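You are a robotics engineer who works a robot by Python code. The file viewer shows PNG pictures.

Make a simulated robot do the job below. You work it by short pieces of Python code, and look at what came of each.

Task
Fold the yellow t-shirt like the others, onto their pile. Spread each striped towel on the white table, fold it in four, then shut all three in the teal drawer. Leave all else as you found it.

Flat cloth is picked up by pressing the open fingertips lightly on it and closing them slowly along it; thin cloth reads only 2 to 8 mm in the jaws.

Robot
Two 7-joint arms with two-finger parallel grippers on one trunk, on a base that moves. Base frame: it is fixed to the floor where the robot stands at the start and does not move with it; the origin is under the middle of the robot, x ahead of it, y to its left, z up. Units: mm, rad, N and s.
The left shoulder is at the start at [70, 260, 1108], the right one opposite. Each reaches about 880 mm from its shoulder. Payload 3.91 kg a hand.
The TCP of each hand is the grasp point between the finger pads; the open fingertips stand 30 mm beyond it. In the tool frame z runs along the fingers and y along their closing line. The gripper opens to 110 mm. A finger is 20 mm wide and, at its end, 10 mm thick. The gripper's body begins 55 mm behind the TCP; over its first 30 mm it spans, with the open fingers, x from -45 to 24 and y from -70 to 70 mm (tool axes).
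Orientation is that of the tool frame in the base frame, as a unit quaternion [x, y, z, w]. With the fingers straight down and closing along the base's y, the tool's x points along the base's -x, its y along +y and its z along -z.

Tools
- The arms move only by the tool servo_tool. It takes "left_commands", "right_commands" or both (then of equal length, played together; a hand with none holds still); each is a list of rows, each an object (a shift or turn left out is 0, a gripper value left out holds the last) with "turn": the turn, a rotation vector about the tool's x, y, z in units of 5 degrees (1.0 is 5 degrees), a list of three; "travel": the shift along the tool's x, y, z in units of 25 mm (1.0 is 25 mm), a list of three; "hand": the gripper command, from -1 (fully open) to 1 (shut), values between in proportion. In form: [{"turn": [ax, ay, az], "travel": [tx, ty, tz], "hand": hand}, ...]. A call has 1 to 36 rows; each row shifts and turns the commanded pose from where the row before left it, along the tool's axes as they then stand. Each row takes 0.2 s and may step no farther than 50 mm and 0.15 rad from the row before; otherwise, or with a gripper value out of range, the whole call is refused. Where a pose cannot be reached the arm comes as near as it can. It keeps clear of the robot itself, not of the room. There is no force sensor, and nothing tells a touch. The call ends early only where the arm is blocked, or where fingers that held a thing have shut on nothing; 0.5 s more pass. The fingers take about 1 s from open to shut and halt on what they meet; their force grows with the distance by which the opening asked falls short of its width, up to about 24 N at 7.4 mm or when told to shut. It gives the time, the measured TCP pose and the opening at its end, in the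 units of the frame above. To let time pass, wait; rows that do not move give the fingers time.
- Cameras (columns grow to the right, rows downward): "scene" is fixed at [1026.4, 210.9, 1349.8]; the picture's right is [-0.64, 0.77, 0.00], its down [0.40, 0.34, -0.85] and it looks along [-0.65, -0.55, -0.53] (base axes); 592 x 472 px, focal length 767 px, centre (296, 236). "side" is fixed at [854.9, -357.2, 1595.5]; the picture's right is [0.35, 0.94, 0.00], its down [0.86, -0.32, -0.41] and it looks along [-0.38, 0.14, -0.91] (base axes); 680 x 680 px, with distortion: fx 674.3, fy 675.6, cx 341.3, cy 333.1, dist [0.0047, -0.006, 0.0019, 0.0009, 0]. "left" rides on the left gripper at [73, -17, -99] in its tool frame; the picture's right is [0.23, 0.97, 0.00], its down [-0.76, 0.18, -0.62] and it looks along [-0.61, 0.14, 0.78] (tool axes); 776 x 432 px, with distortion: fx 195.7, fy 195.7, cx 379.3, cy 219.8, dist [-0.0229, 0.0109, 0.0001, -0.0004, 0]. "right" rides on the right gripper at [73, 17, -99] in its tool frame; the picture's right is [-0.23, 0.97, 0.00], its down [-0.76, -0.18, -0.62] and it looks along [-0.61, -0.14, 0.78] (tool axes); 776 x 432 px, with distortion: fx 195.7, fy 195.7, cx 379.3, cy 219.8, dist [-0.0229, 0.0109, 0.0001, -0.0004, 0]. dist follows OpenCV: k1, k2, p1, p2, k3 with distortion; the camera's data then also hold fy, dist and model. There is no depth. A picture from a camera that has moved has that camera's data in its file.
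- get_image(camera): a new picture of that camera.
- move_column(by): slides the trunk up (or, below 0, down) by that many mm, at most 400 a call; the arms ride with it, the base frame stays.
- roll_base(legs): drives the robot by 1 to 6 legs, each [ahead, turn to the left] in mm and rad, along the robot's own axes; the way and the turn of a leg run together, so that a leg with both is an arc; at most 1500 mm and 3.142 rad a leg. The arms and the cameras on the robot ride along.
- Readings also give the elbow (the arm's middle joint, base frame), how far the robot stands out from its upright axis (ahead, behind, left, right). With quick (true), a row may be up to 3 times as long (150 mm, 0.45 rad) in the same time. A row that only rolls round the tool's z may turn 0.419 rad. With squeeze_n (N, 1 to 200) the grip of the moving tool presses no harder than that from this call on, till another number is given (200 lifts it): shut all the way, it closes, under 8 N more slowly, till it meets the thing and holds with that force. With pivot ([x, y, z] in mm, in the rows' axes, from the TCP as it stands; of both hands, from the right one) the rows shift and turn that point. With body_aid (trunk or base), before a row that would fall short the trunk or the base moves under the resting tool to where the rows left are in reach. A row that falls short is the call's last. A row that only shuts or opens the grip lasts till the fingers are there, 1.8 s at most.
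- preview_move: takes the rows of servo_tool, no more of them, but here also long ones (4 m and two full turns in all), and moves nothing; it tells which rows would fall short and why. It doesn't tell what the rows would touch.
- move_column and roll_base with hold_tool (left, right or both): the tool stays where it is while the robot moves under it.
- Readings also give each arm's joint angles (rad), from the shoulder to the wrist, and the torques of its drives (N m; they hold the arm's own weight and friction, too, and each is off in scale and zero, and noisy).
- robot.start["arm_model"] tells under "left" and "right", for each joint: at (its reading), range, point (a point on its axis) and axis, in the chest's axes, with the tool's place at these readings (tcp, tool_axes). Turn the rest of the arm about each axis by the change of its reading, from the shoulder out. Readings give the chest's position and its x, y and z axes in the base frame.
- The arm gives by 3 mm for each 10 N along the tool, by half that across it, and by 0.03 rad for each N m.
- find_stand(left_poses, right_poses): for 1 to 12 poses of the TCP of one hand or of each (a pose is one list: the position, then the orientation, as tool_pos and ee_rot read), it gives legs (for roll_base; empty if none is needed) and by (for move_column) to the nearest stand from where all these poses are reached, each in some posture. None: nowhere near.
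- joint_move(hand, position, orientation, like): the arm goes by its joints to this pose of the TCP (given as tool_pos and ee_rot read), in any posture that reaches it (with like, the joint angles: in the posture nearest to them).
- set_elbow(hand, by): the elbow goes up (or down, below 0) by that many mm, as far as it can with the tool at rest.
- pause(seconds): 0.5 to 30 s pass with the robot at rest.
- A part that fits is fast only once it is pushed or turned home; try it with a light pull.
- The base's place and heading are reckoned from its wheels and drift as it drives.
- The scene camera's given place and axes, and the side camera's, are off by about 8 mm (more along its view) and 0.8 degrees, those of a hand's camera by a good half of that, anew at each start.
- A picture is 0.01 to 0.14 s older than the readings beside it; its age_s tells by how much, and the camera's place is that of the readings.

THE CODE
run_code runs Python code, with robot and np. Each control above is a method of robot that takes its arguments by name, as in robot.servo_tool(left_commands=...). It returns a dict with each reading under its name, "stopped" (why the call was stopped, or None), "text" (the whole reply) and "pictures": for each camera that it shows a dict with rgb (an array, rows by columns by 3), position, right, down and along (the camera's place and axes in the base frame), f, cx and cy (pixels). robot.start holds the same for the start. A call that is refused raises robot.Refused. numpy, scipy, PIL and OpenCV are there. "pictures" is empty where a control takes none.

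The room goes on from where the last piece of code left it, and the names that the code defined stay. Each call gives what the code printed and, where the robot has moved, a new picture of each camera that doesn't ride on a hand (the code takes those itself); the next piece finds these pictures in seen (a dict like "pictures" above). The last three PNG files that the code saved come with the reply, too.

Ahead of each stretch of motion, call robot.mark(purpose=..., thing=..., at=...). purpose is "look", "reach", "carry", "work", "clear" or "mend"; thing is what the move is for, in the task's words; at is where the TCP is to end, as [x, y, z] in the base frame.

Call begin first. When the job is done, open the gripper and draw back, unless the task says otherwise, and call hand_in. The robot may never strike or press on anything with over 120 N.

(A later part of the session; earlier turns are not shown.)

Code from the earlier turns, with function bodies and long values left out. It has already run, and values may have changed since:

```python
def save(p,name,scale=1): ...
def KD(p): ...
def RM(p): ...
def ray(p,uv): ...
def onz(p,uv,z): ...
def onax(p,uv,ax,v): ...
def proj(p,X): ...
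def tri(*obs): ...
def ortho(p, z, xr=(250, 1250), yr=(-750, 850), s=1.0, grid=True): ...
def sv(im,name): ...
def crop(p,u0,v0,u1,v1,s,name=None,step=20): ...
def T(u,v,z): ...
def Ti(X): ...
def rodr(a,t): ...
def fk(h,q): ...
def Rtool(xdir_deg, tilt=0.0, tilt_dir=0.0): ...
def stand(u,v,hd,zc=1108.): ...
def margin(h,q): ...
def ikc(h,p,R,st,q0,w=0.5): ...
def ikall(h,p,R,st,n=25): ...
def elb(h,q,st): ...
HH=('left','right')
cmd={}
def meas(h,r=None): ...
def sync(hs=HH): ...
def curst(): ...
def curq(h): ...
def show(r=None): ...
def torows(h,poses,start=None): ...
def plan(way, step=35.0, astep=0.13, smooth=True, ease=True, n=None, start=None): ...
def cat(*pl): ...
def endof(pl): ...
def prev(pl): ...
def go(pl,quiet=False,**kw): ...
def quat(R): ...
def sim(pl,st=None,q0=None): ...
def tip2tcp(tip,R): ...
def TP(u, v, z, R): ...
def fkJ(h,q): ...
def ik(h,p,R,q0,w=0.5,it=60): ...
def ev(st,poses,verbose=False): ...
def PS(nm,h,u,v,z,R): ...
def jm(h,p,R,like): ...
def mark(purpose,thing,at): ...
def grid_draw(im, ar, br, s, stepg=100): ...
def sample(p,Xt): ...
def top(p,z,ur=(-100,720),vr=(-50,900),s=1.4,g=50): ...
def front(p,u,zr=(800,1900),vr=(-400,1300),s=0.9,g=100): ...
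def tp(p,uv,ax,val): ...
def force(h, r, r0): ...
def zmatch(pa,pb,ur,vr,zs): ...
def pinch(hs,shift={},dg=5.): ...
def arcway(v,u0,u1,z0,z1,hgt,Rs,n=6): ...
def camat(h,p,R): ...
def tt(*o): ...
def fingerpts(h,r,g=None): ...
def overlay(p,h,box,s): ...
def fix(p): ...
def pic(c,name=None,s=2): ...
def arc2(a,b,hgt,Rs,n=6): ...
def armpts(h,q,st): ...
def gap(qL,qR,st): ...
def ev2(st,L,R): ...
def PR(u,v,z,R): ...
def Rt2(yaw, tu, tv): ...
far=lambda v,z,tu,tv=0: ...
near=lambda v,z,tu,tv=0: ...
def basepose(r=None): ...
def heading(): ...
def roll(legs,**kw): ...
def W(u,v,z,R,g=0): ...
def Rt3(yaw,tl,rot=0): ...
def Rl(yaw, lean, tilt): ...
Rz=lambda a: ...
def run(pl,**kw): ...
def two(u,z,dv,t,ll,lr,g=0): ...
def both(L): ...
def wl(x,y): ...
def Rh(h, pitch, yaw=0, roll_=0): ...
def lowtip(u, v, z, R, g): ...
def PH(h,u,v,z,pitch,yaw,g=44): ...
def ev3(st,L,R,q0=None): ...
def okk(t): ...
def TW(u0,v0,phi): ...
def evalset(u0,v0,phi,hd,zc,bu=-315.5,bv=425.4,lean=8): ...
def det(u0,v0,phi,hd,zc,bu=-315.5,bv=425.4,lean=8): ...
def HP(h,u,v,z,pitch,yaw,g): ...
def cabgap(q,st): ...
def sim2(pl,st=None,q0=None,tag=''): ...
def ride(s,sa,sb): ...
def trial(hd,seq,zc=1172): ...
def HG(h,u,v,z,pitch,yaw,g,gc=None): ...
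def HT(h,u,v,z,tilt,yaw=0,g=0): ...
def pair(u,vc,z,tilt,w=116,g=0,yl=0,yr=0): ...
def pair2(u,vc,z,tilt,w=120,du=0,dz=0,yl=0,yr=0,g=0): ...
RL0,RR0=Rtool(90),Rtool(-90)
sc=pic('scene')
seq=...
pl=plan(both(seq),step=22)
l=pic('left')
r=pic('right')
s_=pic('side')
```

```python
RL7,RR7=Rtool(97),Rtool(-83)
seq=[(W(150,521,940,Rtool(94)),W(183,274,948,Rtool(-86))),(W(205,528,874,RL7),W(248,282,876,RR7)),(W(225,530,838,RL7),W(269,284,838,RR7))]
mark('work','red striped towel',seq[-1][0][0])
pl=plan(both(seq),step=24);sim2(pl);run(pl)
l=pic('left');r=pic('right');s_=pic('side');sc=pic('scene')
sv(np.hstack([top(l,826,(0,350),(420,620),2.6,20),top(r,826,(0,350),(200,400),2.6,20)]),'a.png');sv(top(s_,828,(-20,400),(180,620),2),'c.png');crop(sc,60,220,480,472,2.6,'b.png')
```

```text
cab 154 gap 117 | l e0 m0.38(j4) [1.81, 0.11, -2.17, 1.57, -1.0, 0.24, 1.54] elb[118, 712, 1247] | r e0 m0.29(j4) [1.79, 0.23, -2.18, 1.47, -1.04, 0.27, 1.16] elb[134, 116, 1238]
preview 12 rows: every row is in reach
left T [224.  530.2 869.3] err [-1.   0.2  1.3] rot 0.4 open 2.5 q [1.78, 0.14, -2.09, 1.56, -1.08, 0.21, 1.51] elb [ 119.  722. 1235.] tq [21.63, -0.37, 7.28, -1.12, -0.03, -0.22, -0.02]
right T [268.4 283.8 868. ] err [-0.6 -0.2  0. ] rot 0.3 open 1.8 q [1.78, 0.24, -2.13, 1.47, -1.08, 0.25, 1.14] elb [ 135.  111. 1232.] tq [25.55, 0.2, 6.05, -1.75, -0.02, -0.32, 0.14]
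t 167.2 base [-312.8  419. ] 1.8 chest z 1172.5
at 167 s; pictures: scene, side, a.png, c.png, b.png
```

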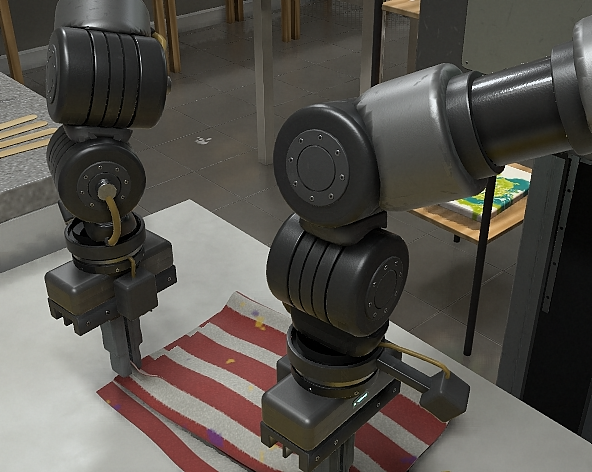

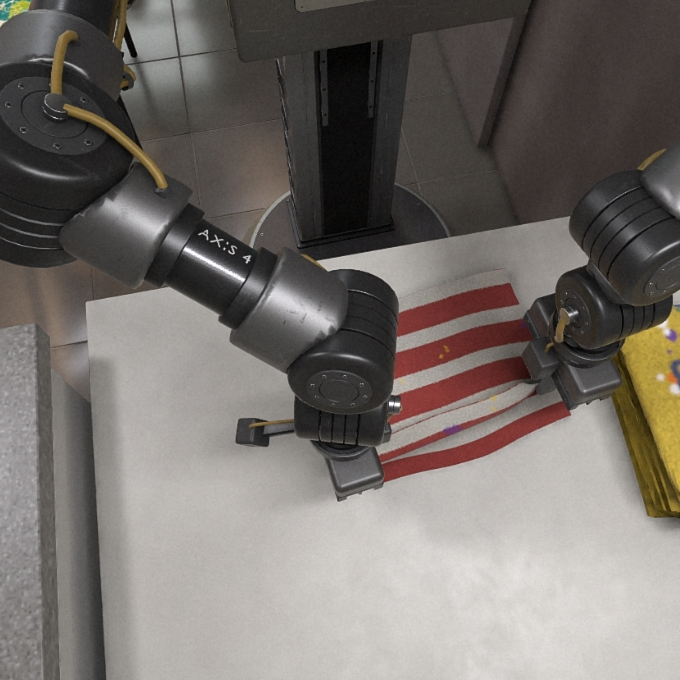

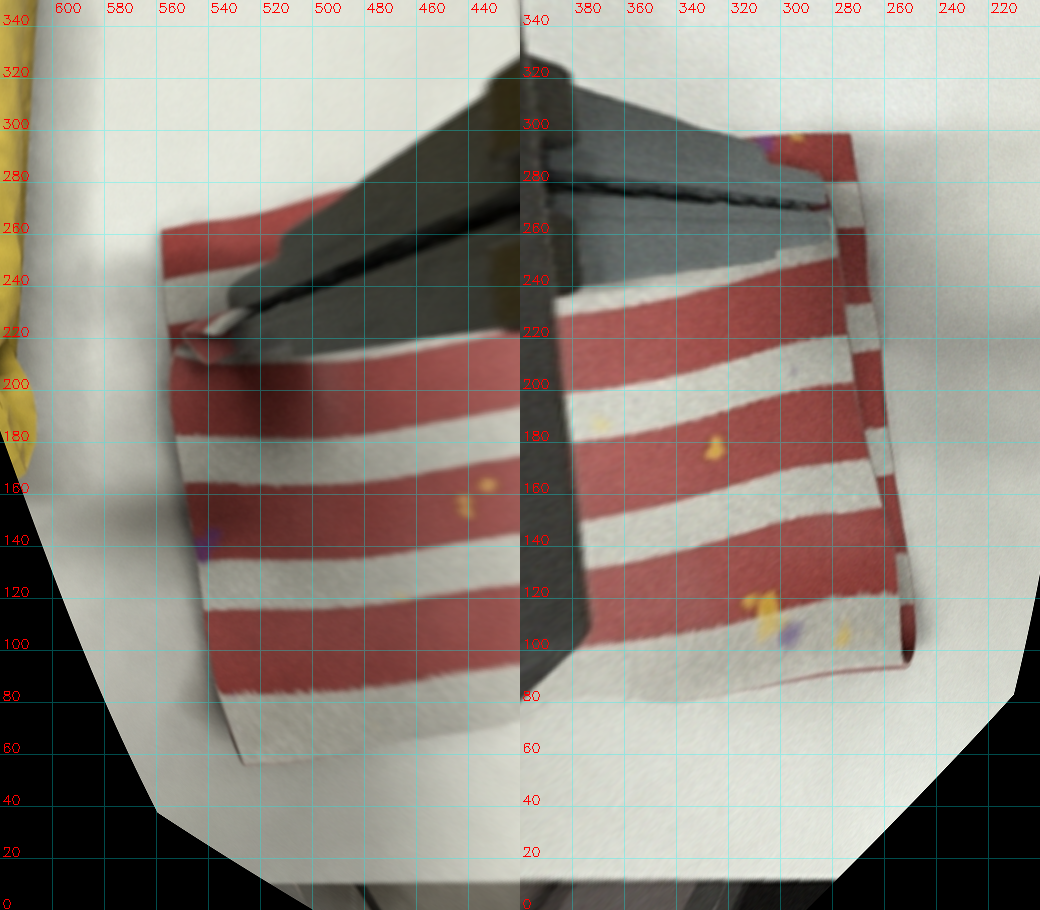

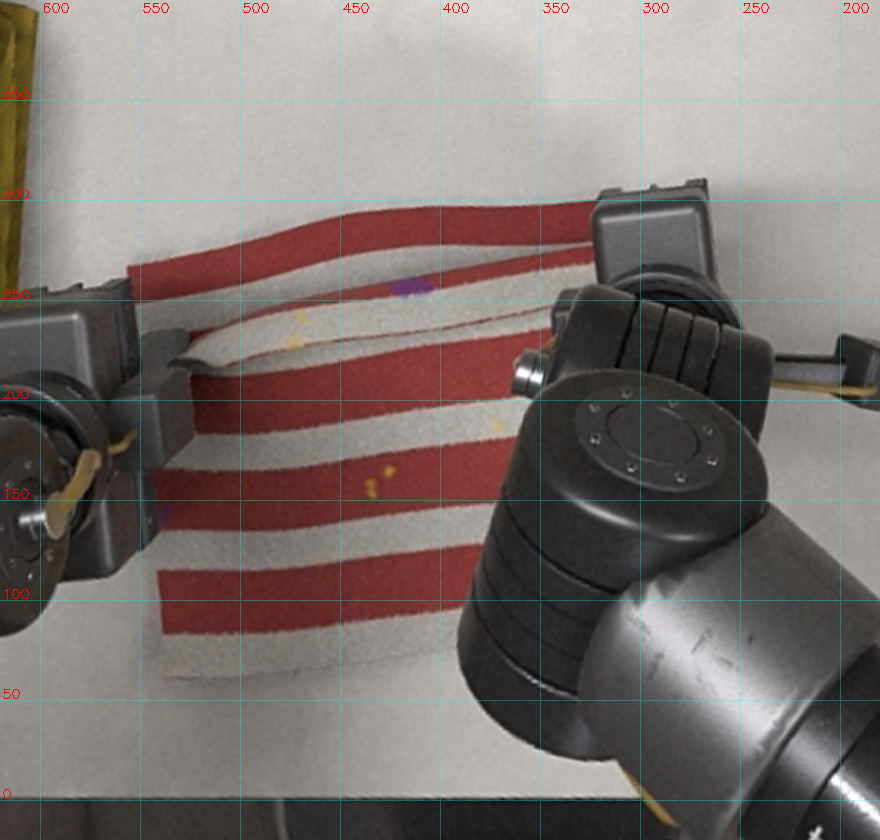

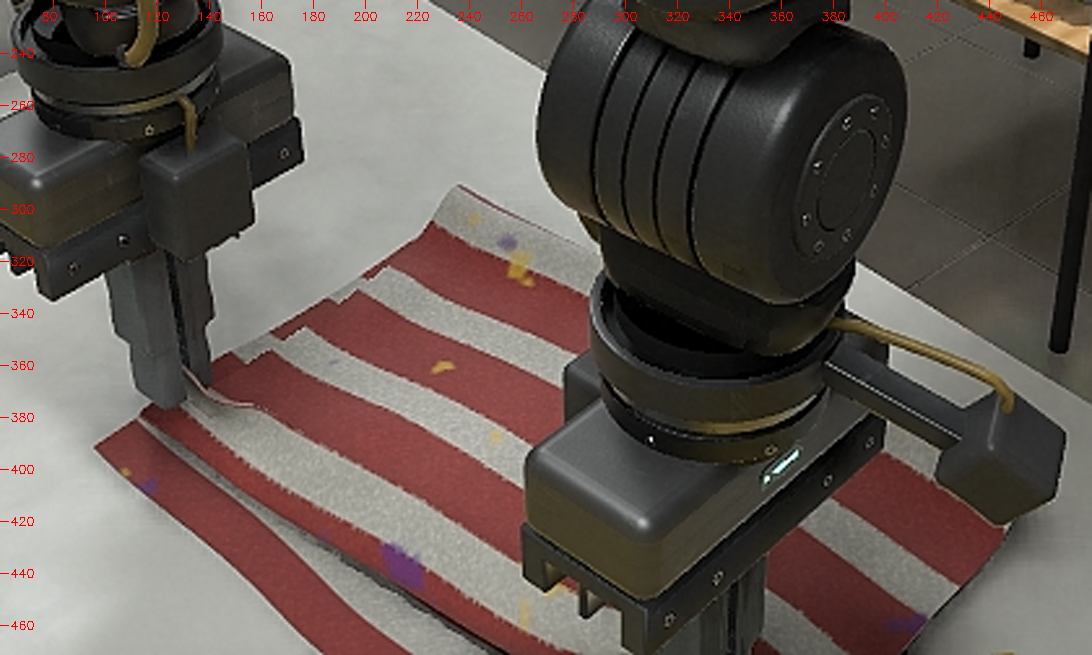

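```python
seq=[(W(175,524,915,RL7),W(212,278,925,RR7)),(W(95,515,995,RL7),W(125,267,1008,RR7)),(W(50,509,1018,RL7),W(80,261,1033,RR7)),(W(56,510,1000,RL7),W(88,262,1014,RR7)),
(W(118,517,945,RL7),W(158,271,952,RR7)),(W(188,526,875,RL7),W(233,280,880,RR7)),(W(220,530,840,RL7),W(267,283,840,RR7))]
mark('mend','red striped towel',seq[-1][0][0])
pl=plan(both(seq),step=26);sim2(pl);run(pl)
l=pic('left');r=pic('right');s_=pic('side');sc=pic('scene')
sv(np.hstack([top(l,826,(0,350),(420,620),2.6,20),top(r,826,(0,350),(200,400),2.6,20)]),'a.png');sv(top(s_,828,(-20,400),(180,620),2),'c.png');crop(sc,60,220,480,472,2.6,'b.png')
```

```text
cab 154 gap 117 | l e0 m0.27(j4) [1.82, 0.12, -2.17, 1.59, -1.0, 0.24, 1.56] elb[117, 713, 1250] | r e0 m0.21(j4) [1.8, 0.23, -2.17, 1.48, -1.04, 0.27, 1.17] elb[133, 114, 1240]
preview 23 rows: every row is in reach
left T [219.8 530.3 870.7] err [-0.2  0.3  0.7] rot 0.1 open 2.3 q [1.78, 0.14, -2.07, 1.58, -1.1, 0.2, 1.52] elb [ 119.  723. 1234.] tq [22.03, -0.69, 7.51, -0.91, -0.04, -0.23, -0.04]
right T [266.3 283.2 870.5] err [-0.7  0.2  0.5] rot 0.4 open 1.8 q [1.77, 0.25, -2.11, 1.47, -1.1, 0.24, 1.14] elb [ 134.  109. 1231.] tq [24.17, -0.5, 5.99, -2.12, 0.01, -0.07, 0.0]
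t 172.5 base [-312.8  419. ] 1.8 chest z 1172.3
at 173 s; pictures: scene, side, a.png, c.png, b.png
```

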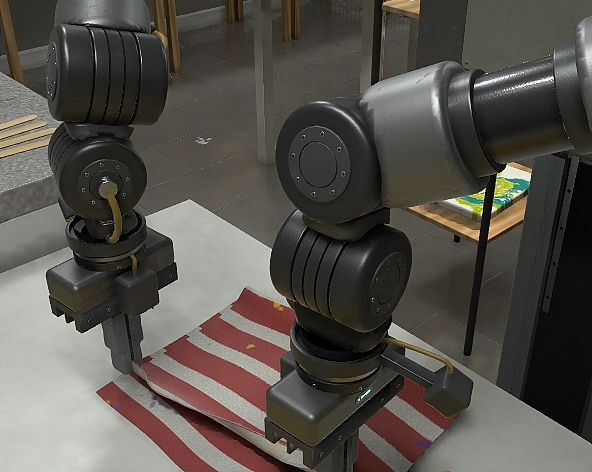

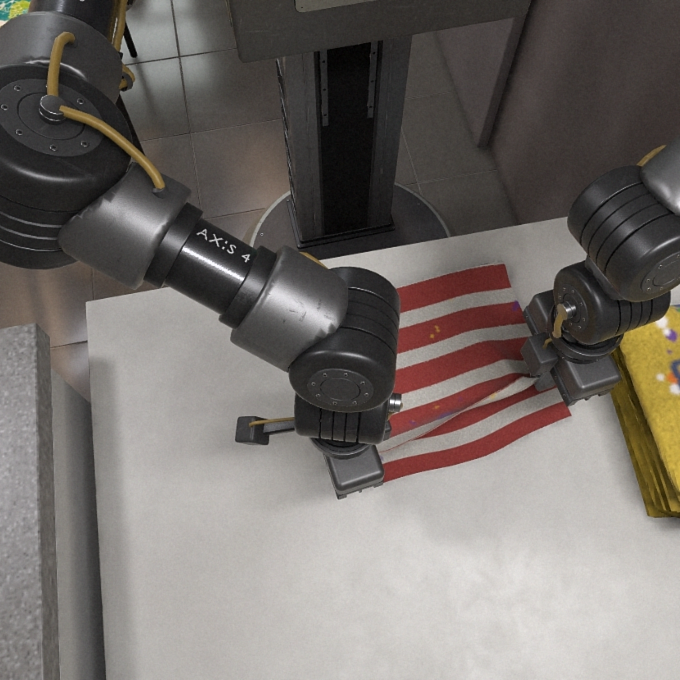

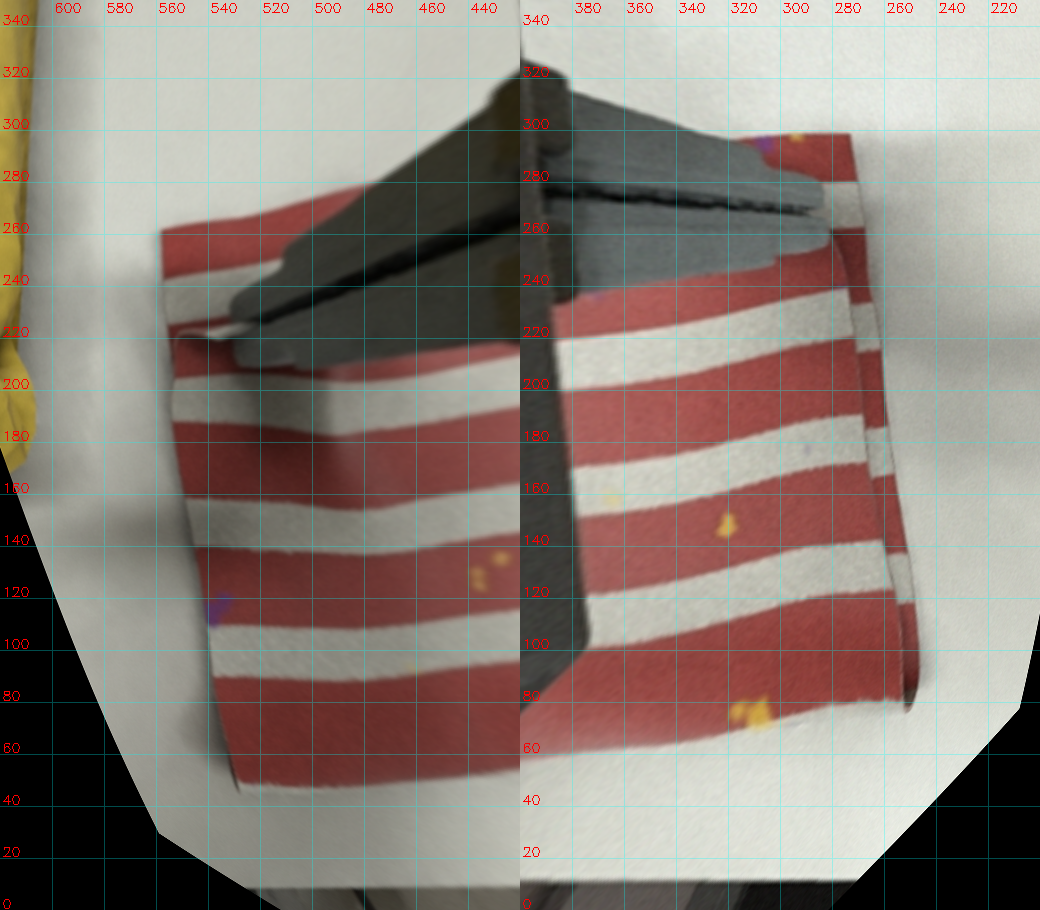

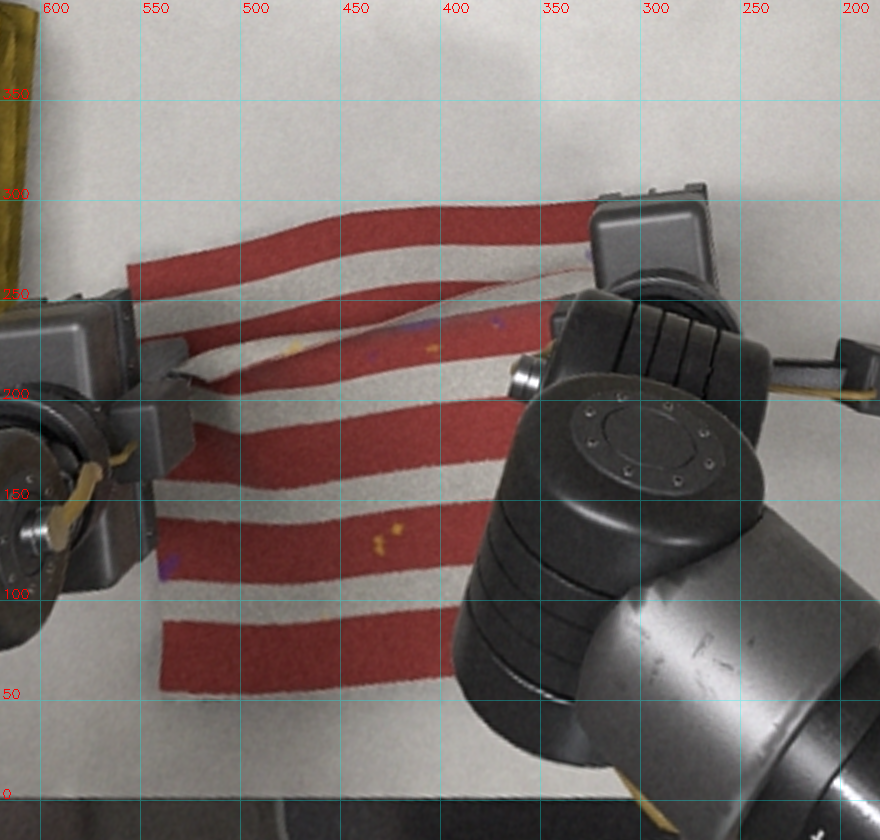

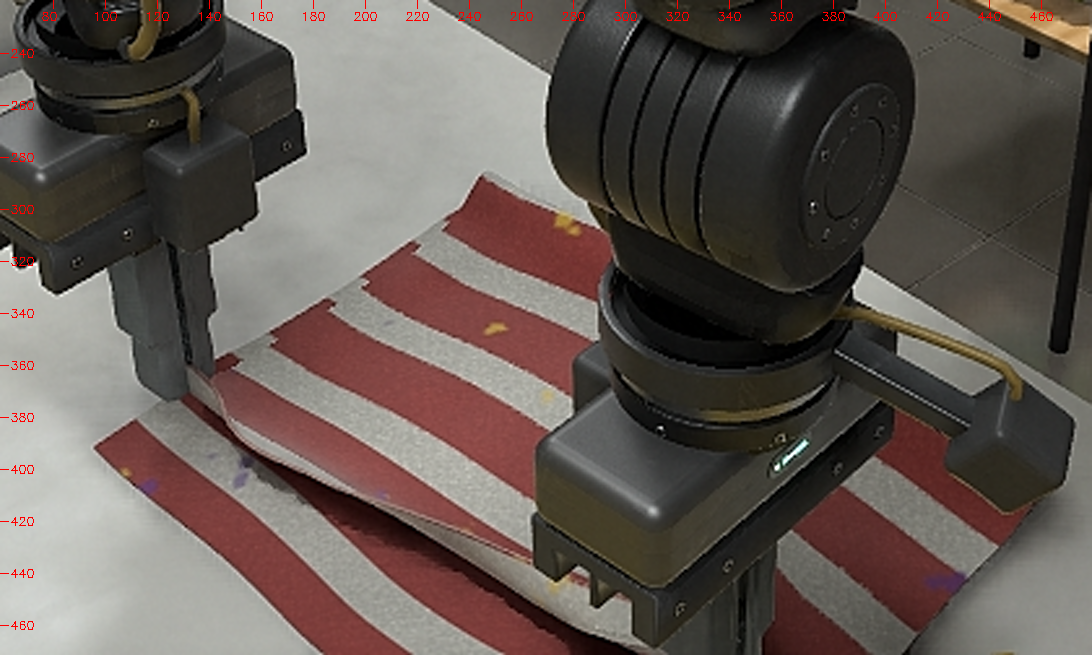

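```python
Ls=[W(225,530.5,836,RL7),W(229,531,833,RL7),W(229,531,833,RL7,14),W(229,531,833,RL7,15),W(240,532,833,RL7,15),W(254,533,833,RL7,15),W(270,533,838,RL7,16),W(274,530,860,RL7,20),W(270,526,890,RL7,28)]
Rs=[W(274,282,836,RR7),W(280,281,833,RR7),W(280,281,833,RR7,14),W(280,281,833,RR7,15),W(287,282,833,RR7,15),W(296,284,834,RR7,15),W(306,286,839,RR7,16),W(306,288,860,RR7,20),W(292,292,890,RR7,28)]
mark('work','red striped towel',Ls[1][0])
pl={'left':Ls,'right':Rs};sim2(pl);assert prev(pl)
go({h:v[:2] for h,v in pl.items()},quiet=True)
mark('clear','red striped towel',Ls[-1][0])
go({h:v[2:] for h,v in pl.items()})
l=pic('left');r=pic('right');s_=pic('side');sc=pic('scene')
sv(np.hstack([top(l,826,(0,350),(420,620),2.6,20),top(r,826,(0,350),(200,400),2.6,20)]),'a.png');sv(top(s_,828,(-20,400),(180,620),2),'c.png');crop(sc,60,220,480,472,2.6,'b.png')
```

```text
cab 178 gap 92 | l e0 m0.39(j5) [1.87, 0.06, -2.15, 1.36, -1.08, 0.41, 1.4] elb[114, 693, 1269] | r e0 m0.37(j5) [1.87, 0.18, -2.17, 1.37, -1.09, 0.39, 1.1] elb[129, 131, 1268]
preview 9 rows: every row is in reach
left T [268.4 525.9 921.3] err [-1.6 -0.1  1.3] rot 0.4 open 28.5 q [1.84, 0.09, -2.07, 1.36, -1.16, 0.35, 1.37] elb [ 116.  700. 1260.] tq [22.66, -0.39, 6.5, -1.97, -0.2, -0.27, -0.01]
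right T [291.6 291.9 921.2] err [-0.4 -0.1  1.2] rot 0.2 open 27.8 q [1.85, 0.19, -2.12, 1.36, -1.14, 0.37, 1.08] elb [ 130.  128. 1262.] tq [25.2, 0.02, 6.0, -2.56, 0.13, -0.22, 0.19]
t 175.9 base [-312.9  419. ] 1.8 chest z 1172.6
at 176 s; pictures: scene, side, a.png, c.png, b.png
```

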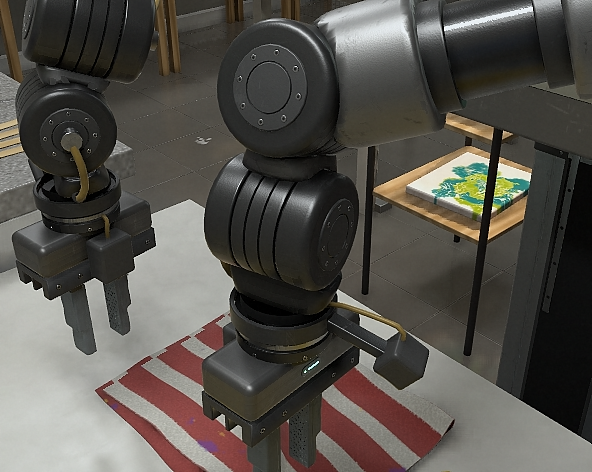

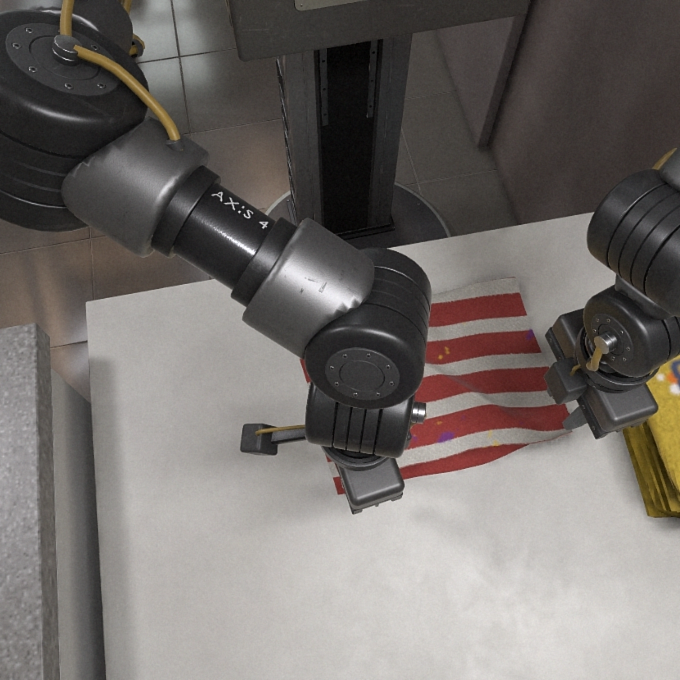

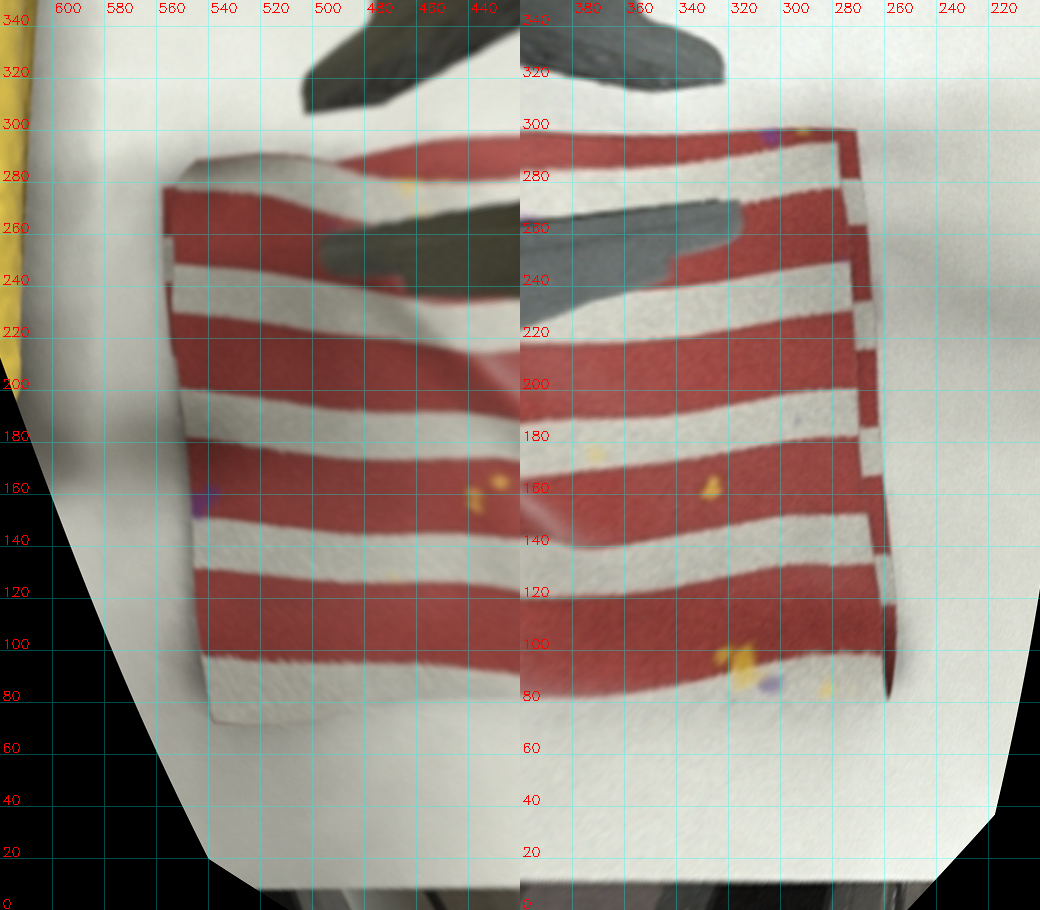

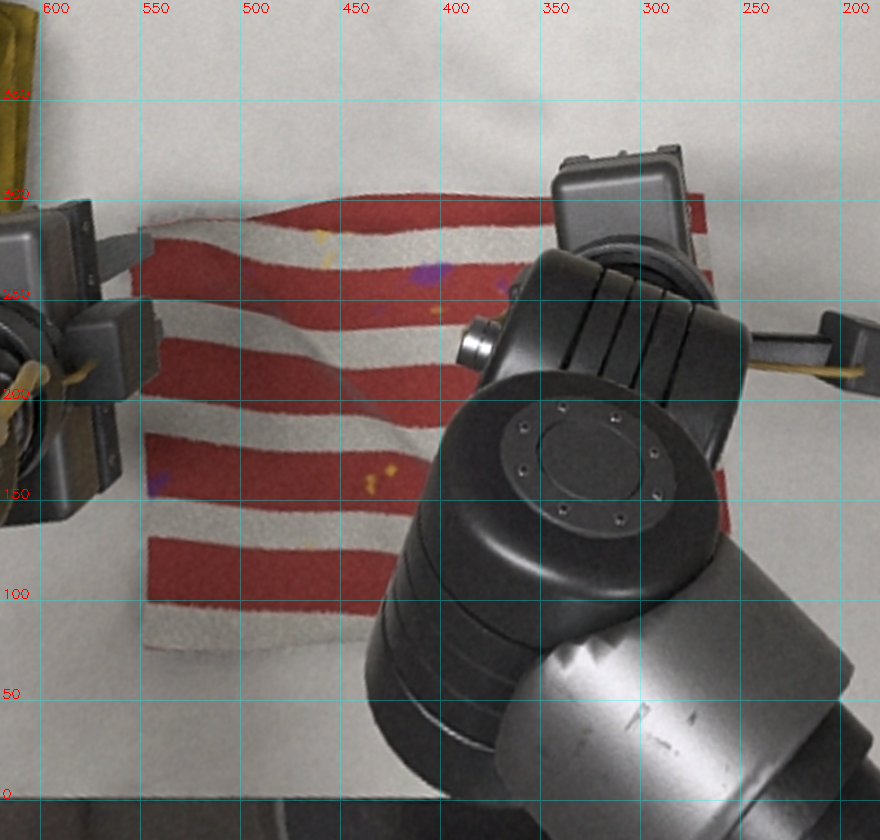

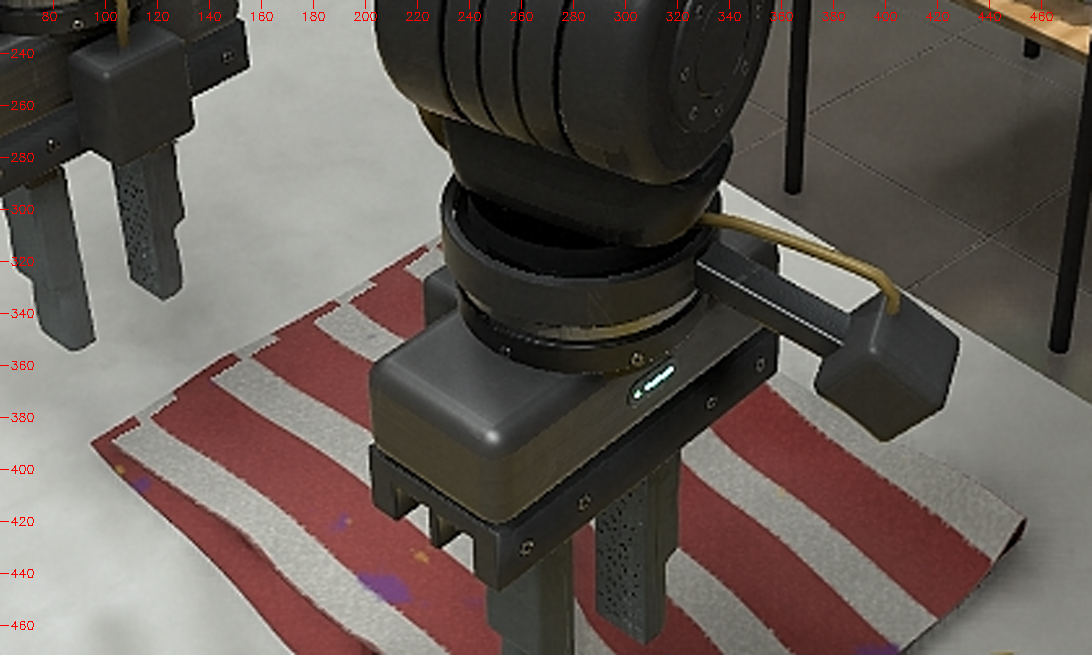

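```python
sv(top(l,895,(100,450),(500,760),3,20),'a.png')
RF=Rz(3)@Rt2(0,0,-3);RN=Rz(3)@Rt2(0,9,-3)
seq=[(W(275,530,905,Rtool(55),38),W(190,370,905,Rtool(-45,5,0),38)),(W(262,537,870,RF,48),W(100,505,875,RN,48)),(W(260,537,848,RF,48),W(92,523,848,RN,48))]
pl=plan(both(seq),step=35);sim2(pl);print(prev(pl))
pl2=plan(both([(W(260,537,820,RF,48),W(92,523,820,RN,48))]),start=endof(pl));print(prev(cat(pl,pl2)))
```

```text
cab 177 gap 42 | l e0 m0.38(j3) [1.81, 0.13, -2.17, 1.44, -0.98, 0.32, -0.21] elb[118, 720, 1245] | r e0 m0.05(j2) [1.82, -0.35, -1.96, 1.69, -1.19, 0.06, 0.44] elb[96, 331, 1246]
preview 15 rows: every row is in reach
True
preview 16 rows: every row is in reach
True
at 176 s; pictures: scene, side, a.png
```

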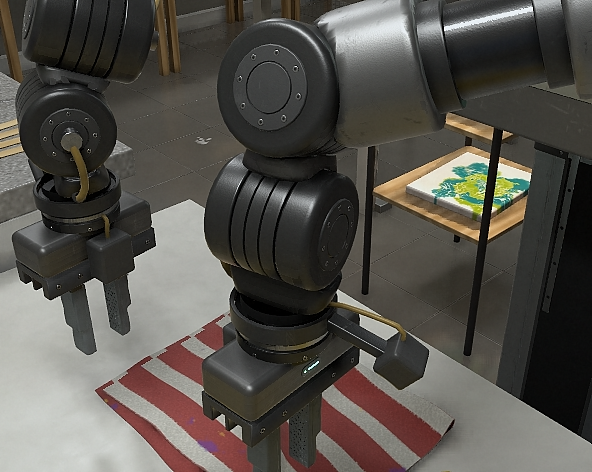

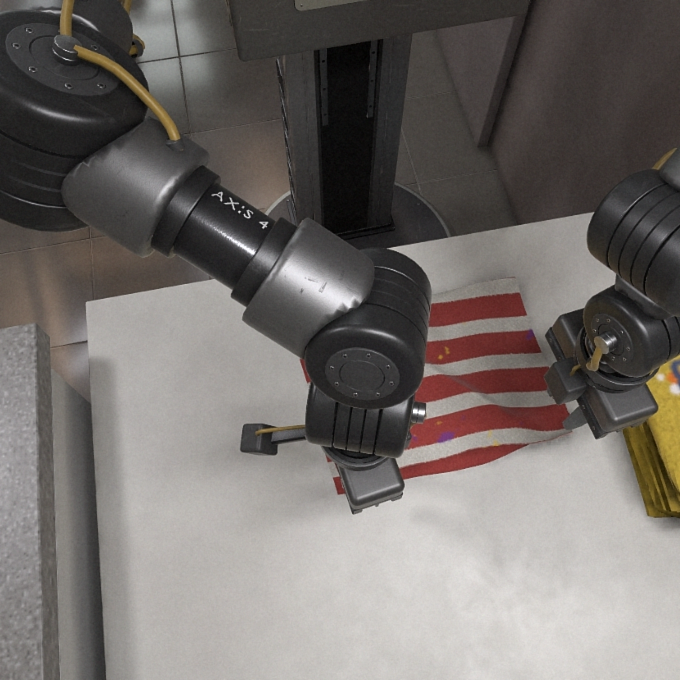

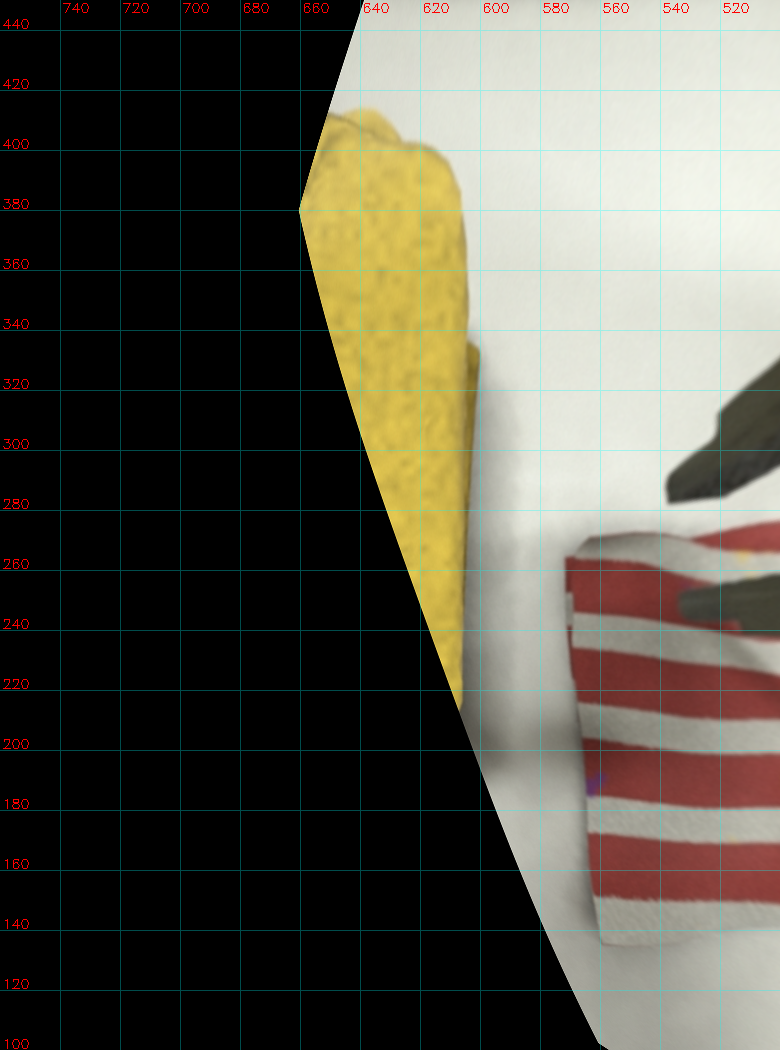

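```python
mark('reach','red striped towel',seq[-1][1][0])
run(pl)
l=pic('left');r=pic('right')
sv(np.hstack([top(l,826,(40,320),(460,620),3.2,20),top(r,826,(40,320),(460,620),3.2,20)]),'a.png');save(l,'b.png',1.4);save(r,'c.png',1.4)
```

```text
preview 15 rows: every row is in reach
left T [259.4 538.1 879.1] err [-0.5 -0.4  1.1] rot 0.3 open 47.6 q [1.83, 0.13, -2.19, 1.46, -0.96, 0.32, -0.2] elb [ 116.  718. 1250.] tq [22.19, -1.24, 6.94, -2.5, 0.11, -0.12, -0.13]
right T [ 86.9 524.9 879.6] err [-0.3  0.6  0.4] rot 0.3 open 47.8 q [1.87, -0.37, -2.01, 1.71, -1.12, 0.09, 0.47] elb [  88.  337. 1260.] tq [18.87, 3.13, 6.23, -1.44, -0.34, -0.39, 0.17]
t 179.3 base [-312.8  419. ] 1.8 chest z 1171.6
at 179 s; pictures: scene, side, a.png, b.png, c.png
```

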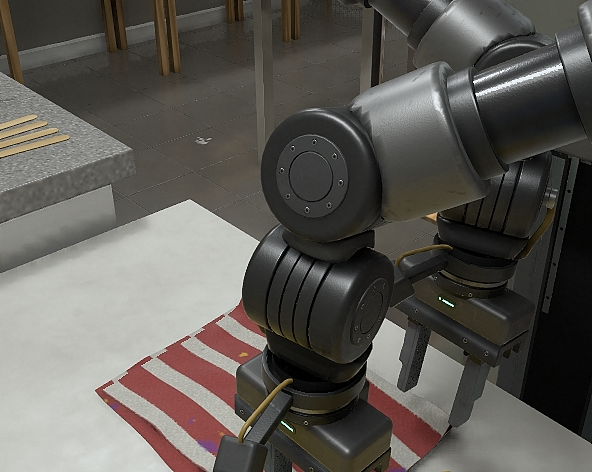

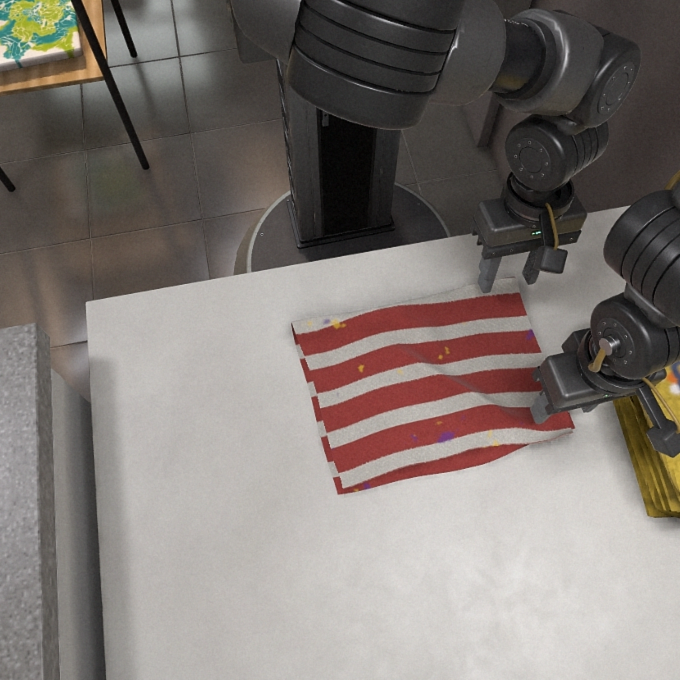

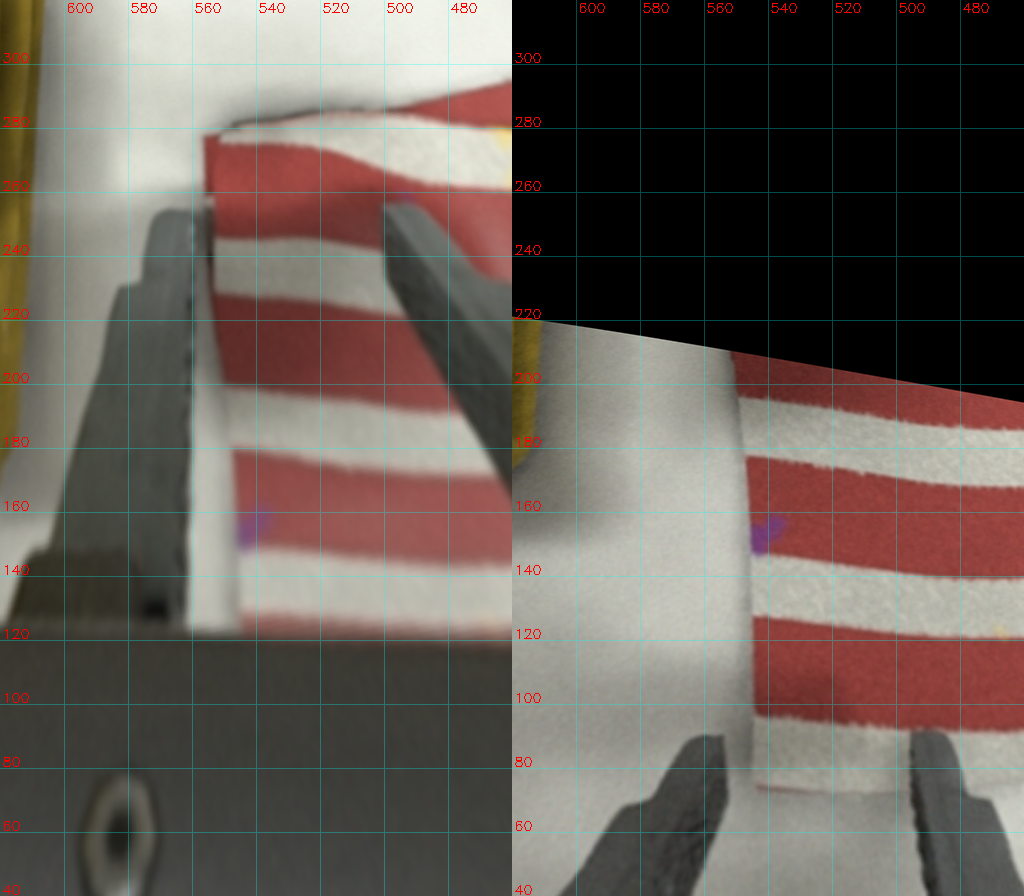

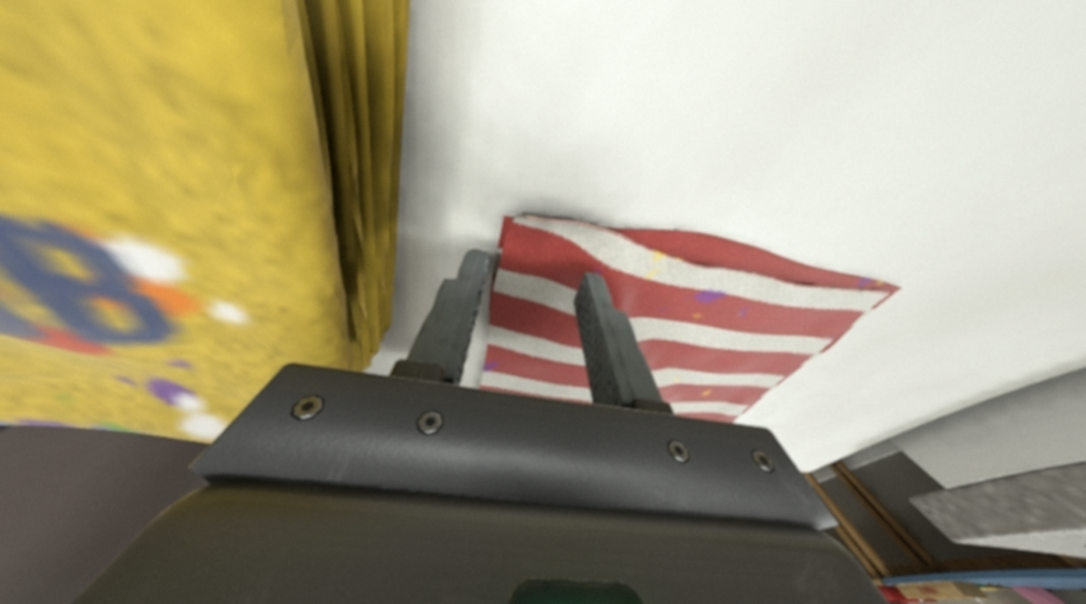

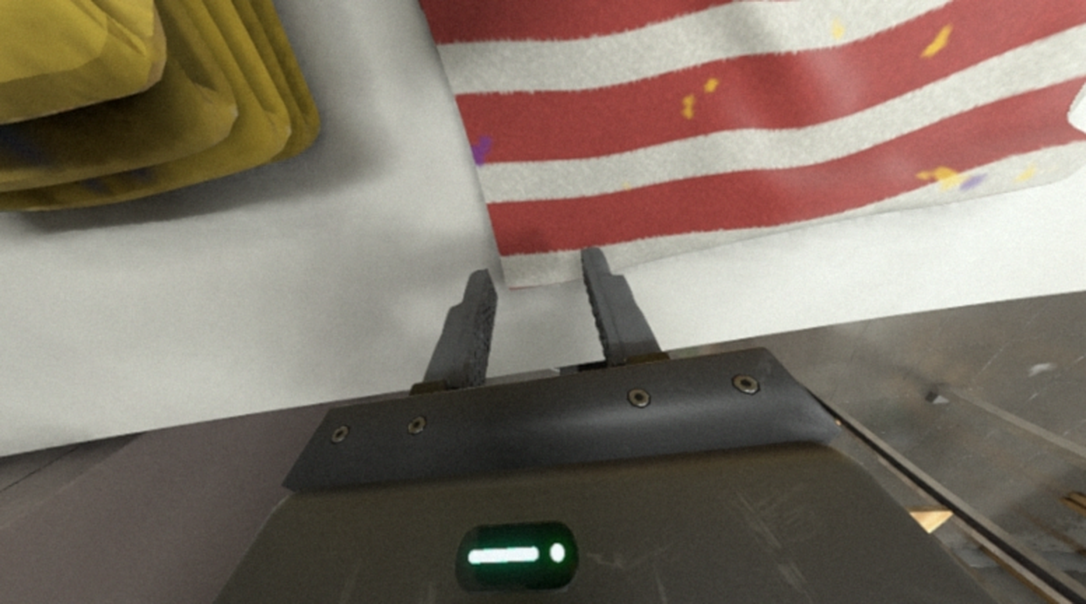

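```python
RF=Rz(3)@Rt2(0,0,-2.5);RN=Rz(3)@Rt2(0,9,-2.5)
pl=plan(both([(W(259,537,830,RF,48),W(97,525,830,RN,48)),(W(259,537,820,RF,48),W(97,525,820,RN,48))]),step=14)
mark('reach','red striped towel',pl['right'][-1][0]);run(pl)
l1=pic('left');r1=pic('right')
```

```text
preview 4 rows: every row is in reach
left T [258.3 538.  851.5] err [-0.6 -0.4  1.5] rot 0.3 open 47.4 q [1.77, 0.11, -2.21, 1.42, -0.94, 0.29, -0.2] elb [ 121.  712. 1231.] tq [21.87, -1.27, 6.2, -2.01, -0.06, -0.27, 0.01]
right T [ 91.1 526.6 852.4] err [-1.1  0.6  1.2] rot 0.1 open 47.8 q [1.77, -0.36, -2.01, 1.66, -1.15, 0.01, 0.42] elb [  97.  335. 1227.] tq [17.53, 1.15, 5.05, -1.56, -0.03, -0.3, 0.09]
t 180.6 base [-312.8  419. ] 1.8 chest z 1172.6
at 181 s; pictures: scene, side
```

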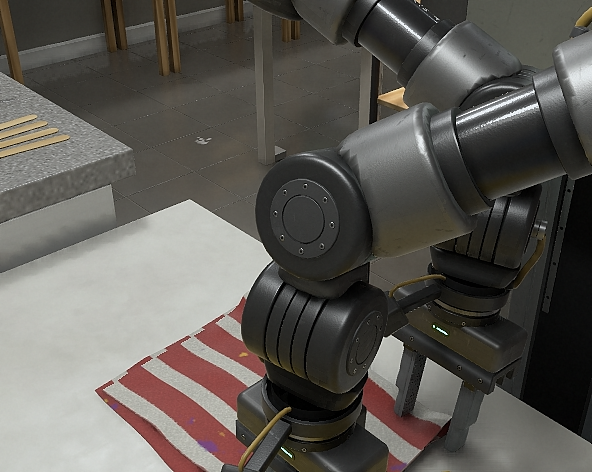

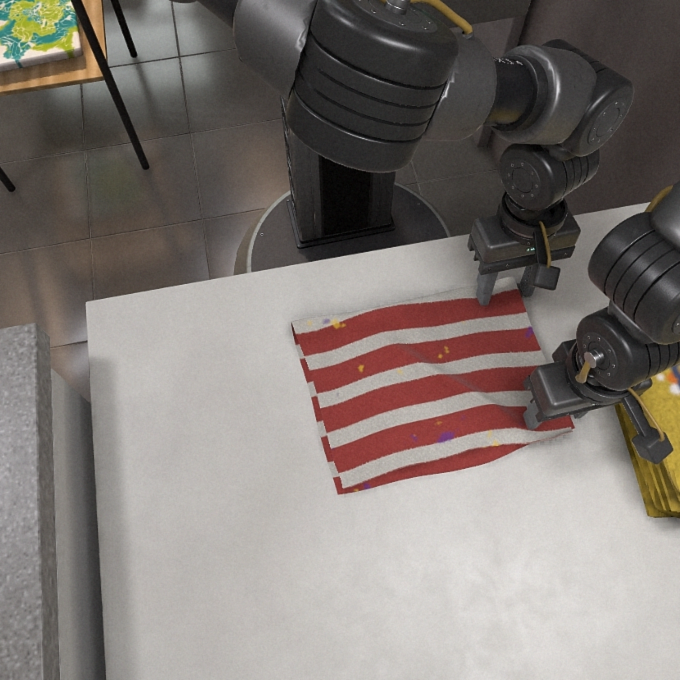

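```python
pl=pinch(HH,{'left':(1,-23,-2),'right':(1,-23,-2)},dg=4.5)
pl={h:[(v[0][0]*0+cmd[h][0]+np.array([0,0,-0.7]),v[0][1],45.)]+[(p+np.array([0,0,-0.5]),R,g) for p,R,g in v] for h,v in pl.items()}
go(pl)
l=pic('left');r=pic('right')
sv(np.vstack([np.hstack([crop(l1,320,130,450,240,4.5),crop(r1,320,130,450,240,4.5)]),np.hstack([crop(l,320,130,450,240,4.5),crop(r,320,130,450,240,4.5)])]),'a.png')
```

```text
left T [258.  517.9 852. ] err [-1.8  0.3  4.3] rot 0.3 open 5.5 q [1.76, 0.06, -2.2, 1.39, -0.95, 0.3, -0.19] elb [ 122.  695. 1228.] tq [19.17, -1.47, 4.86, -2.17, 0.31, -0.55, -0.08]
right T [ 92.5 506.6 852.6] err [-0.7  1.3  3.7] rot 0.2 open 9.4 q [1.77, -0.32, -2.02, 1.72, -1.15, -0.01, 0.43] elb [ 105.  319. 1229.] tq [16.44, 1.1, 4.15, -0.4, -0.14, 0.39, 0.1]
t 183.4 base [-312.9  419. ] 1.8 chest z 1172.5
at 183 s; pictures: scene, side, a.png
```

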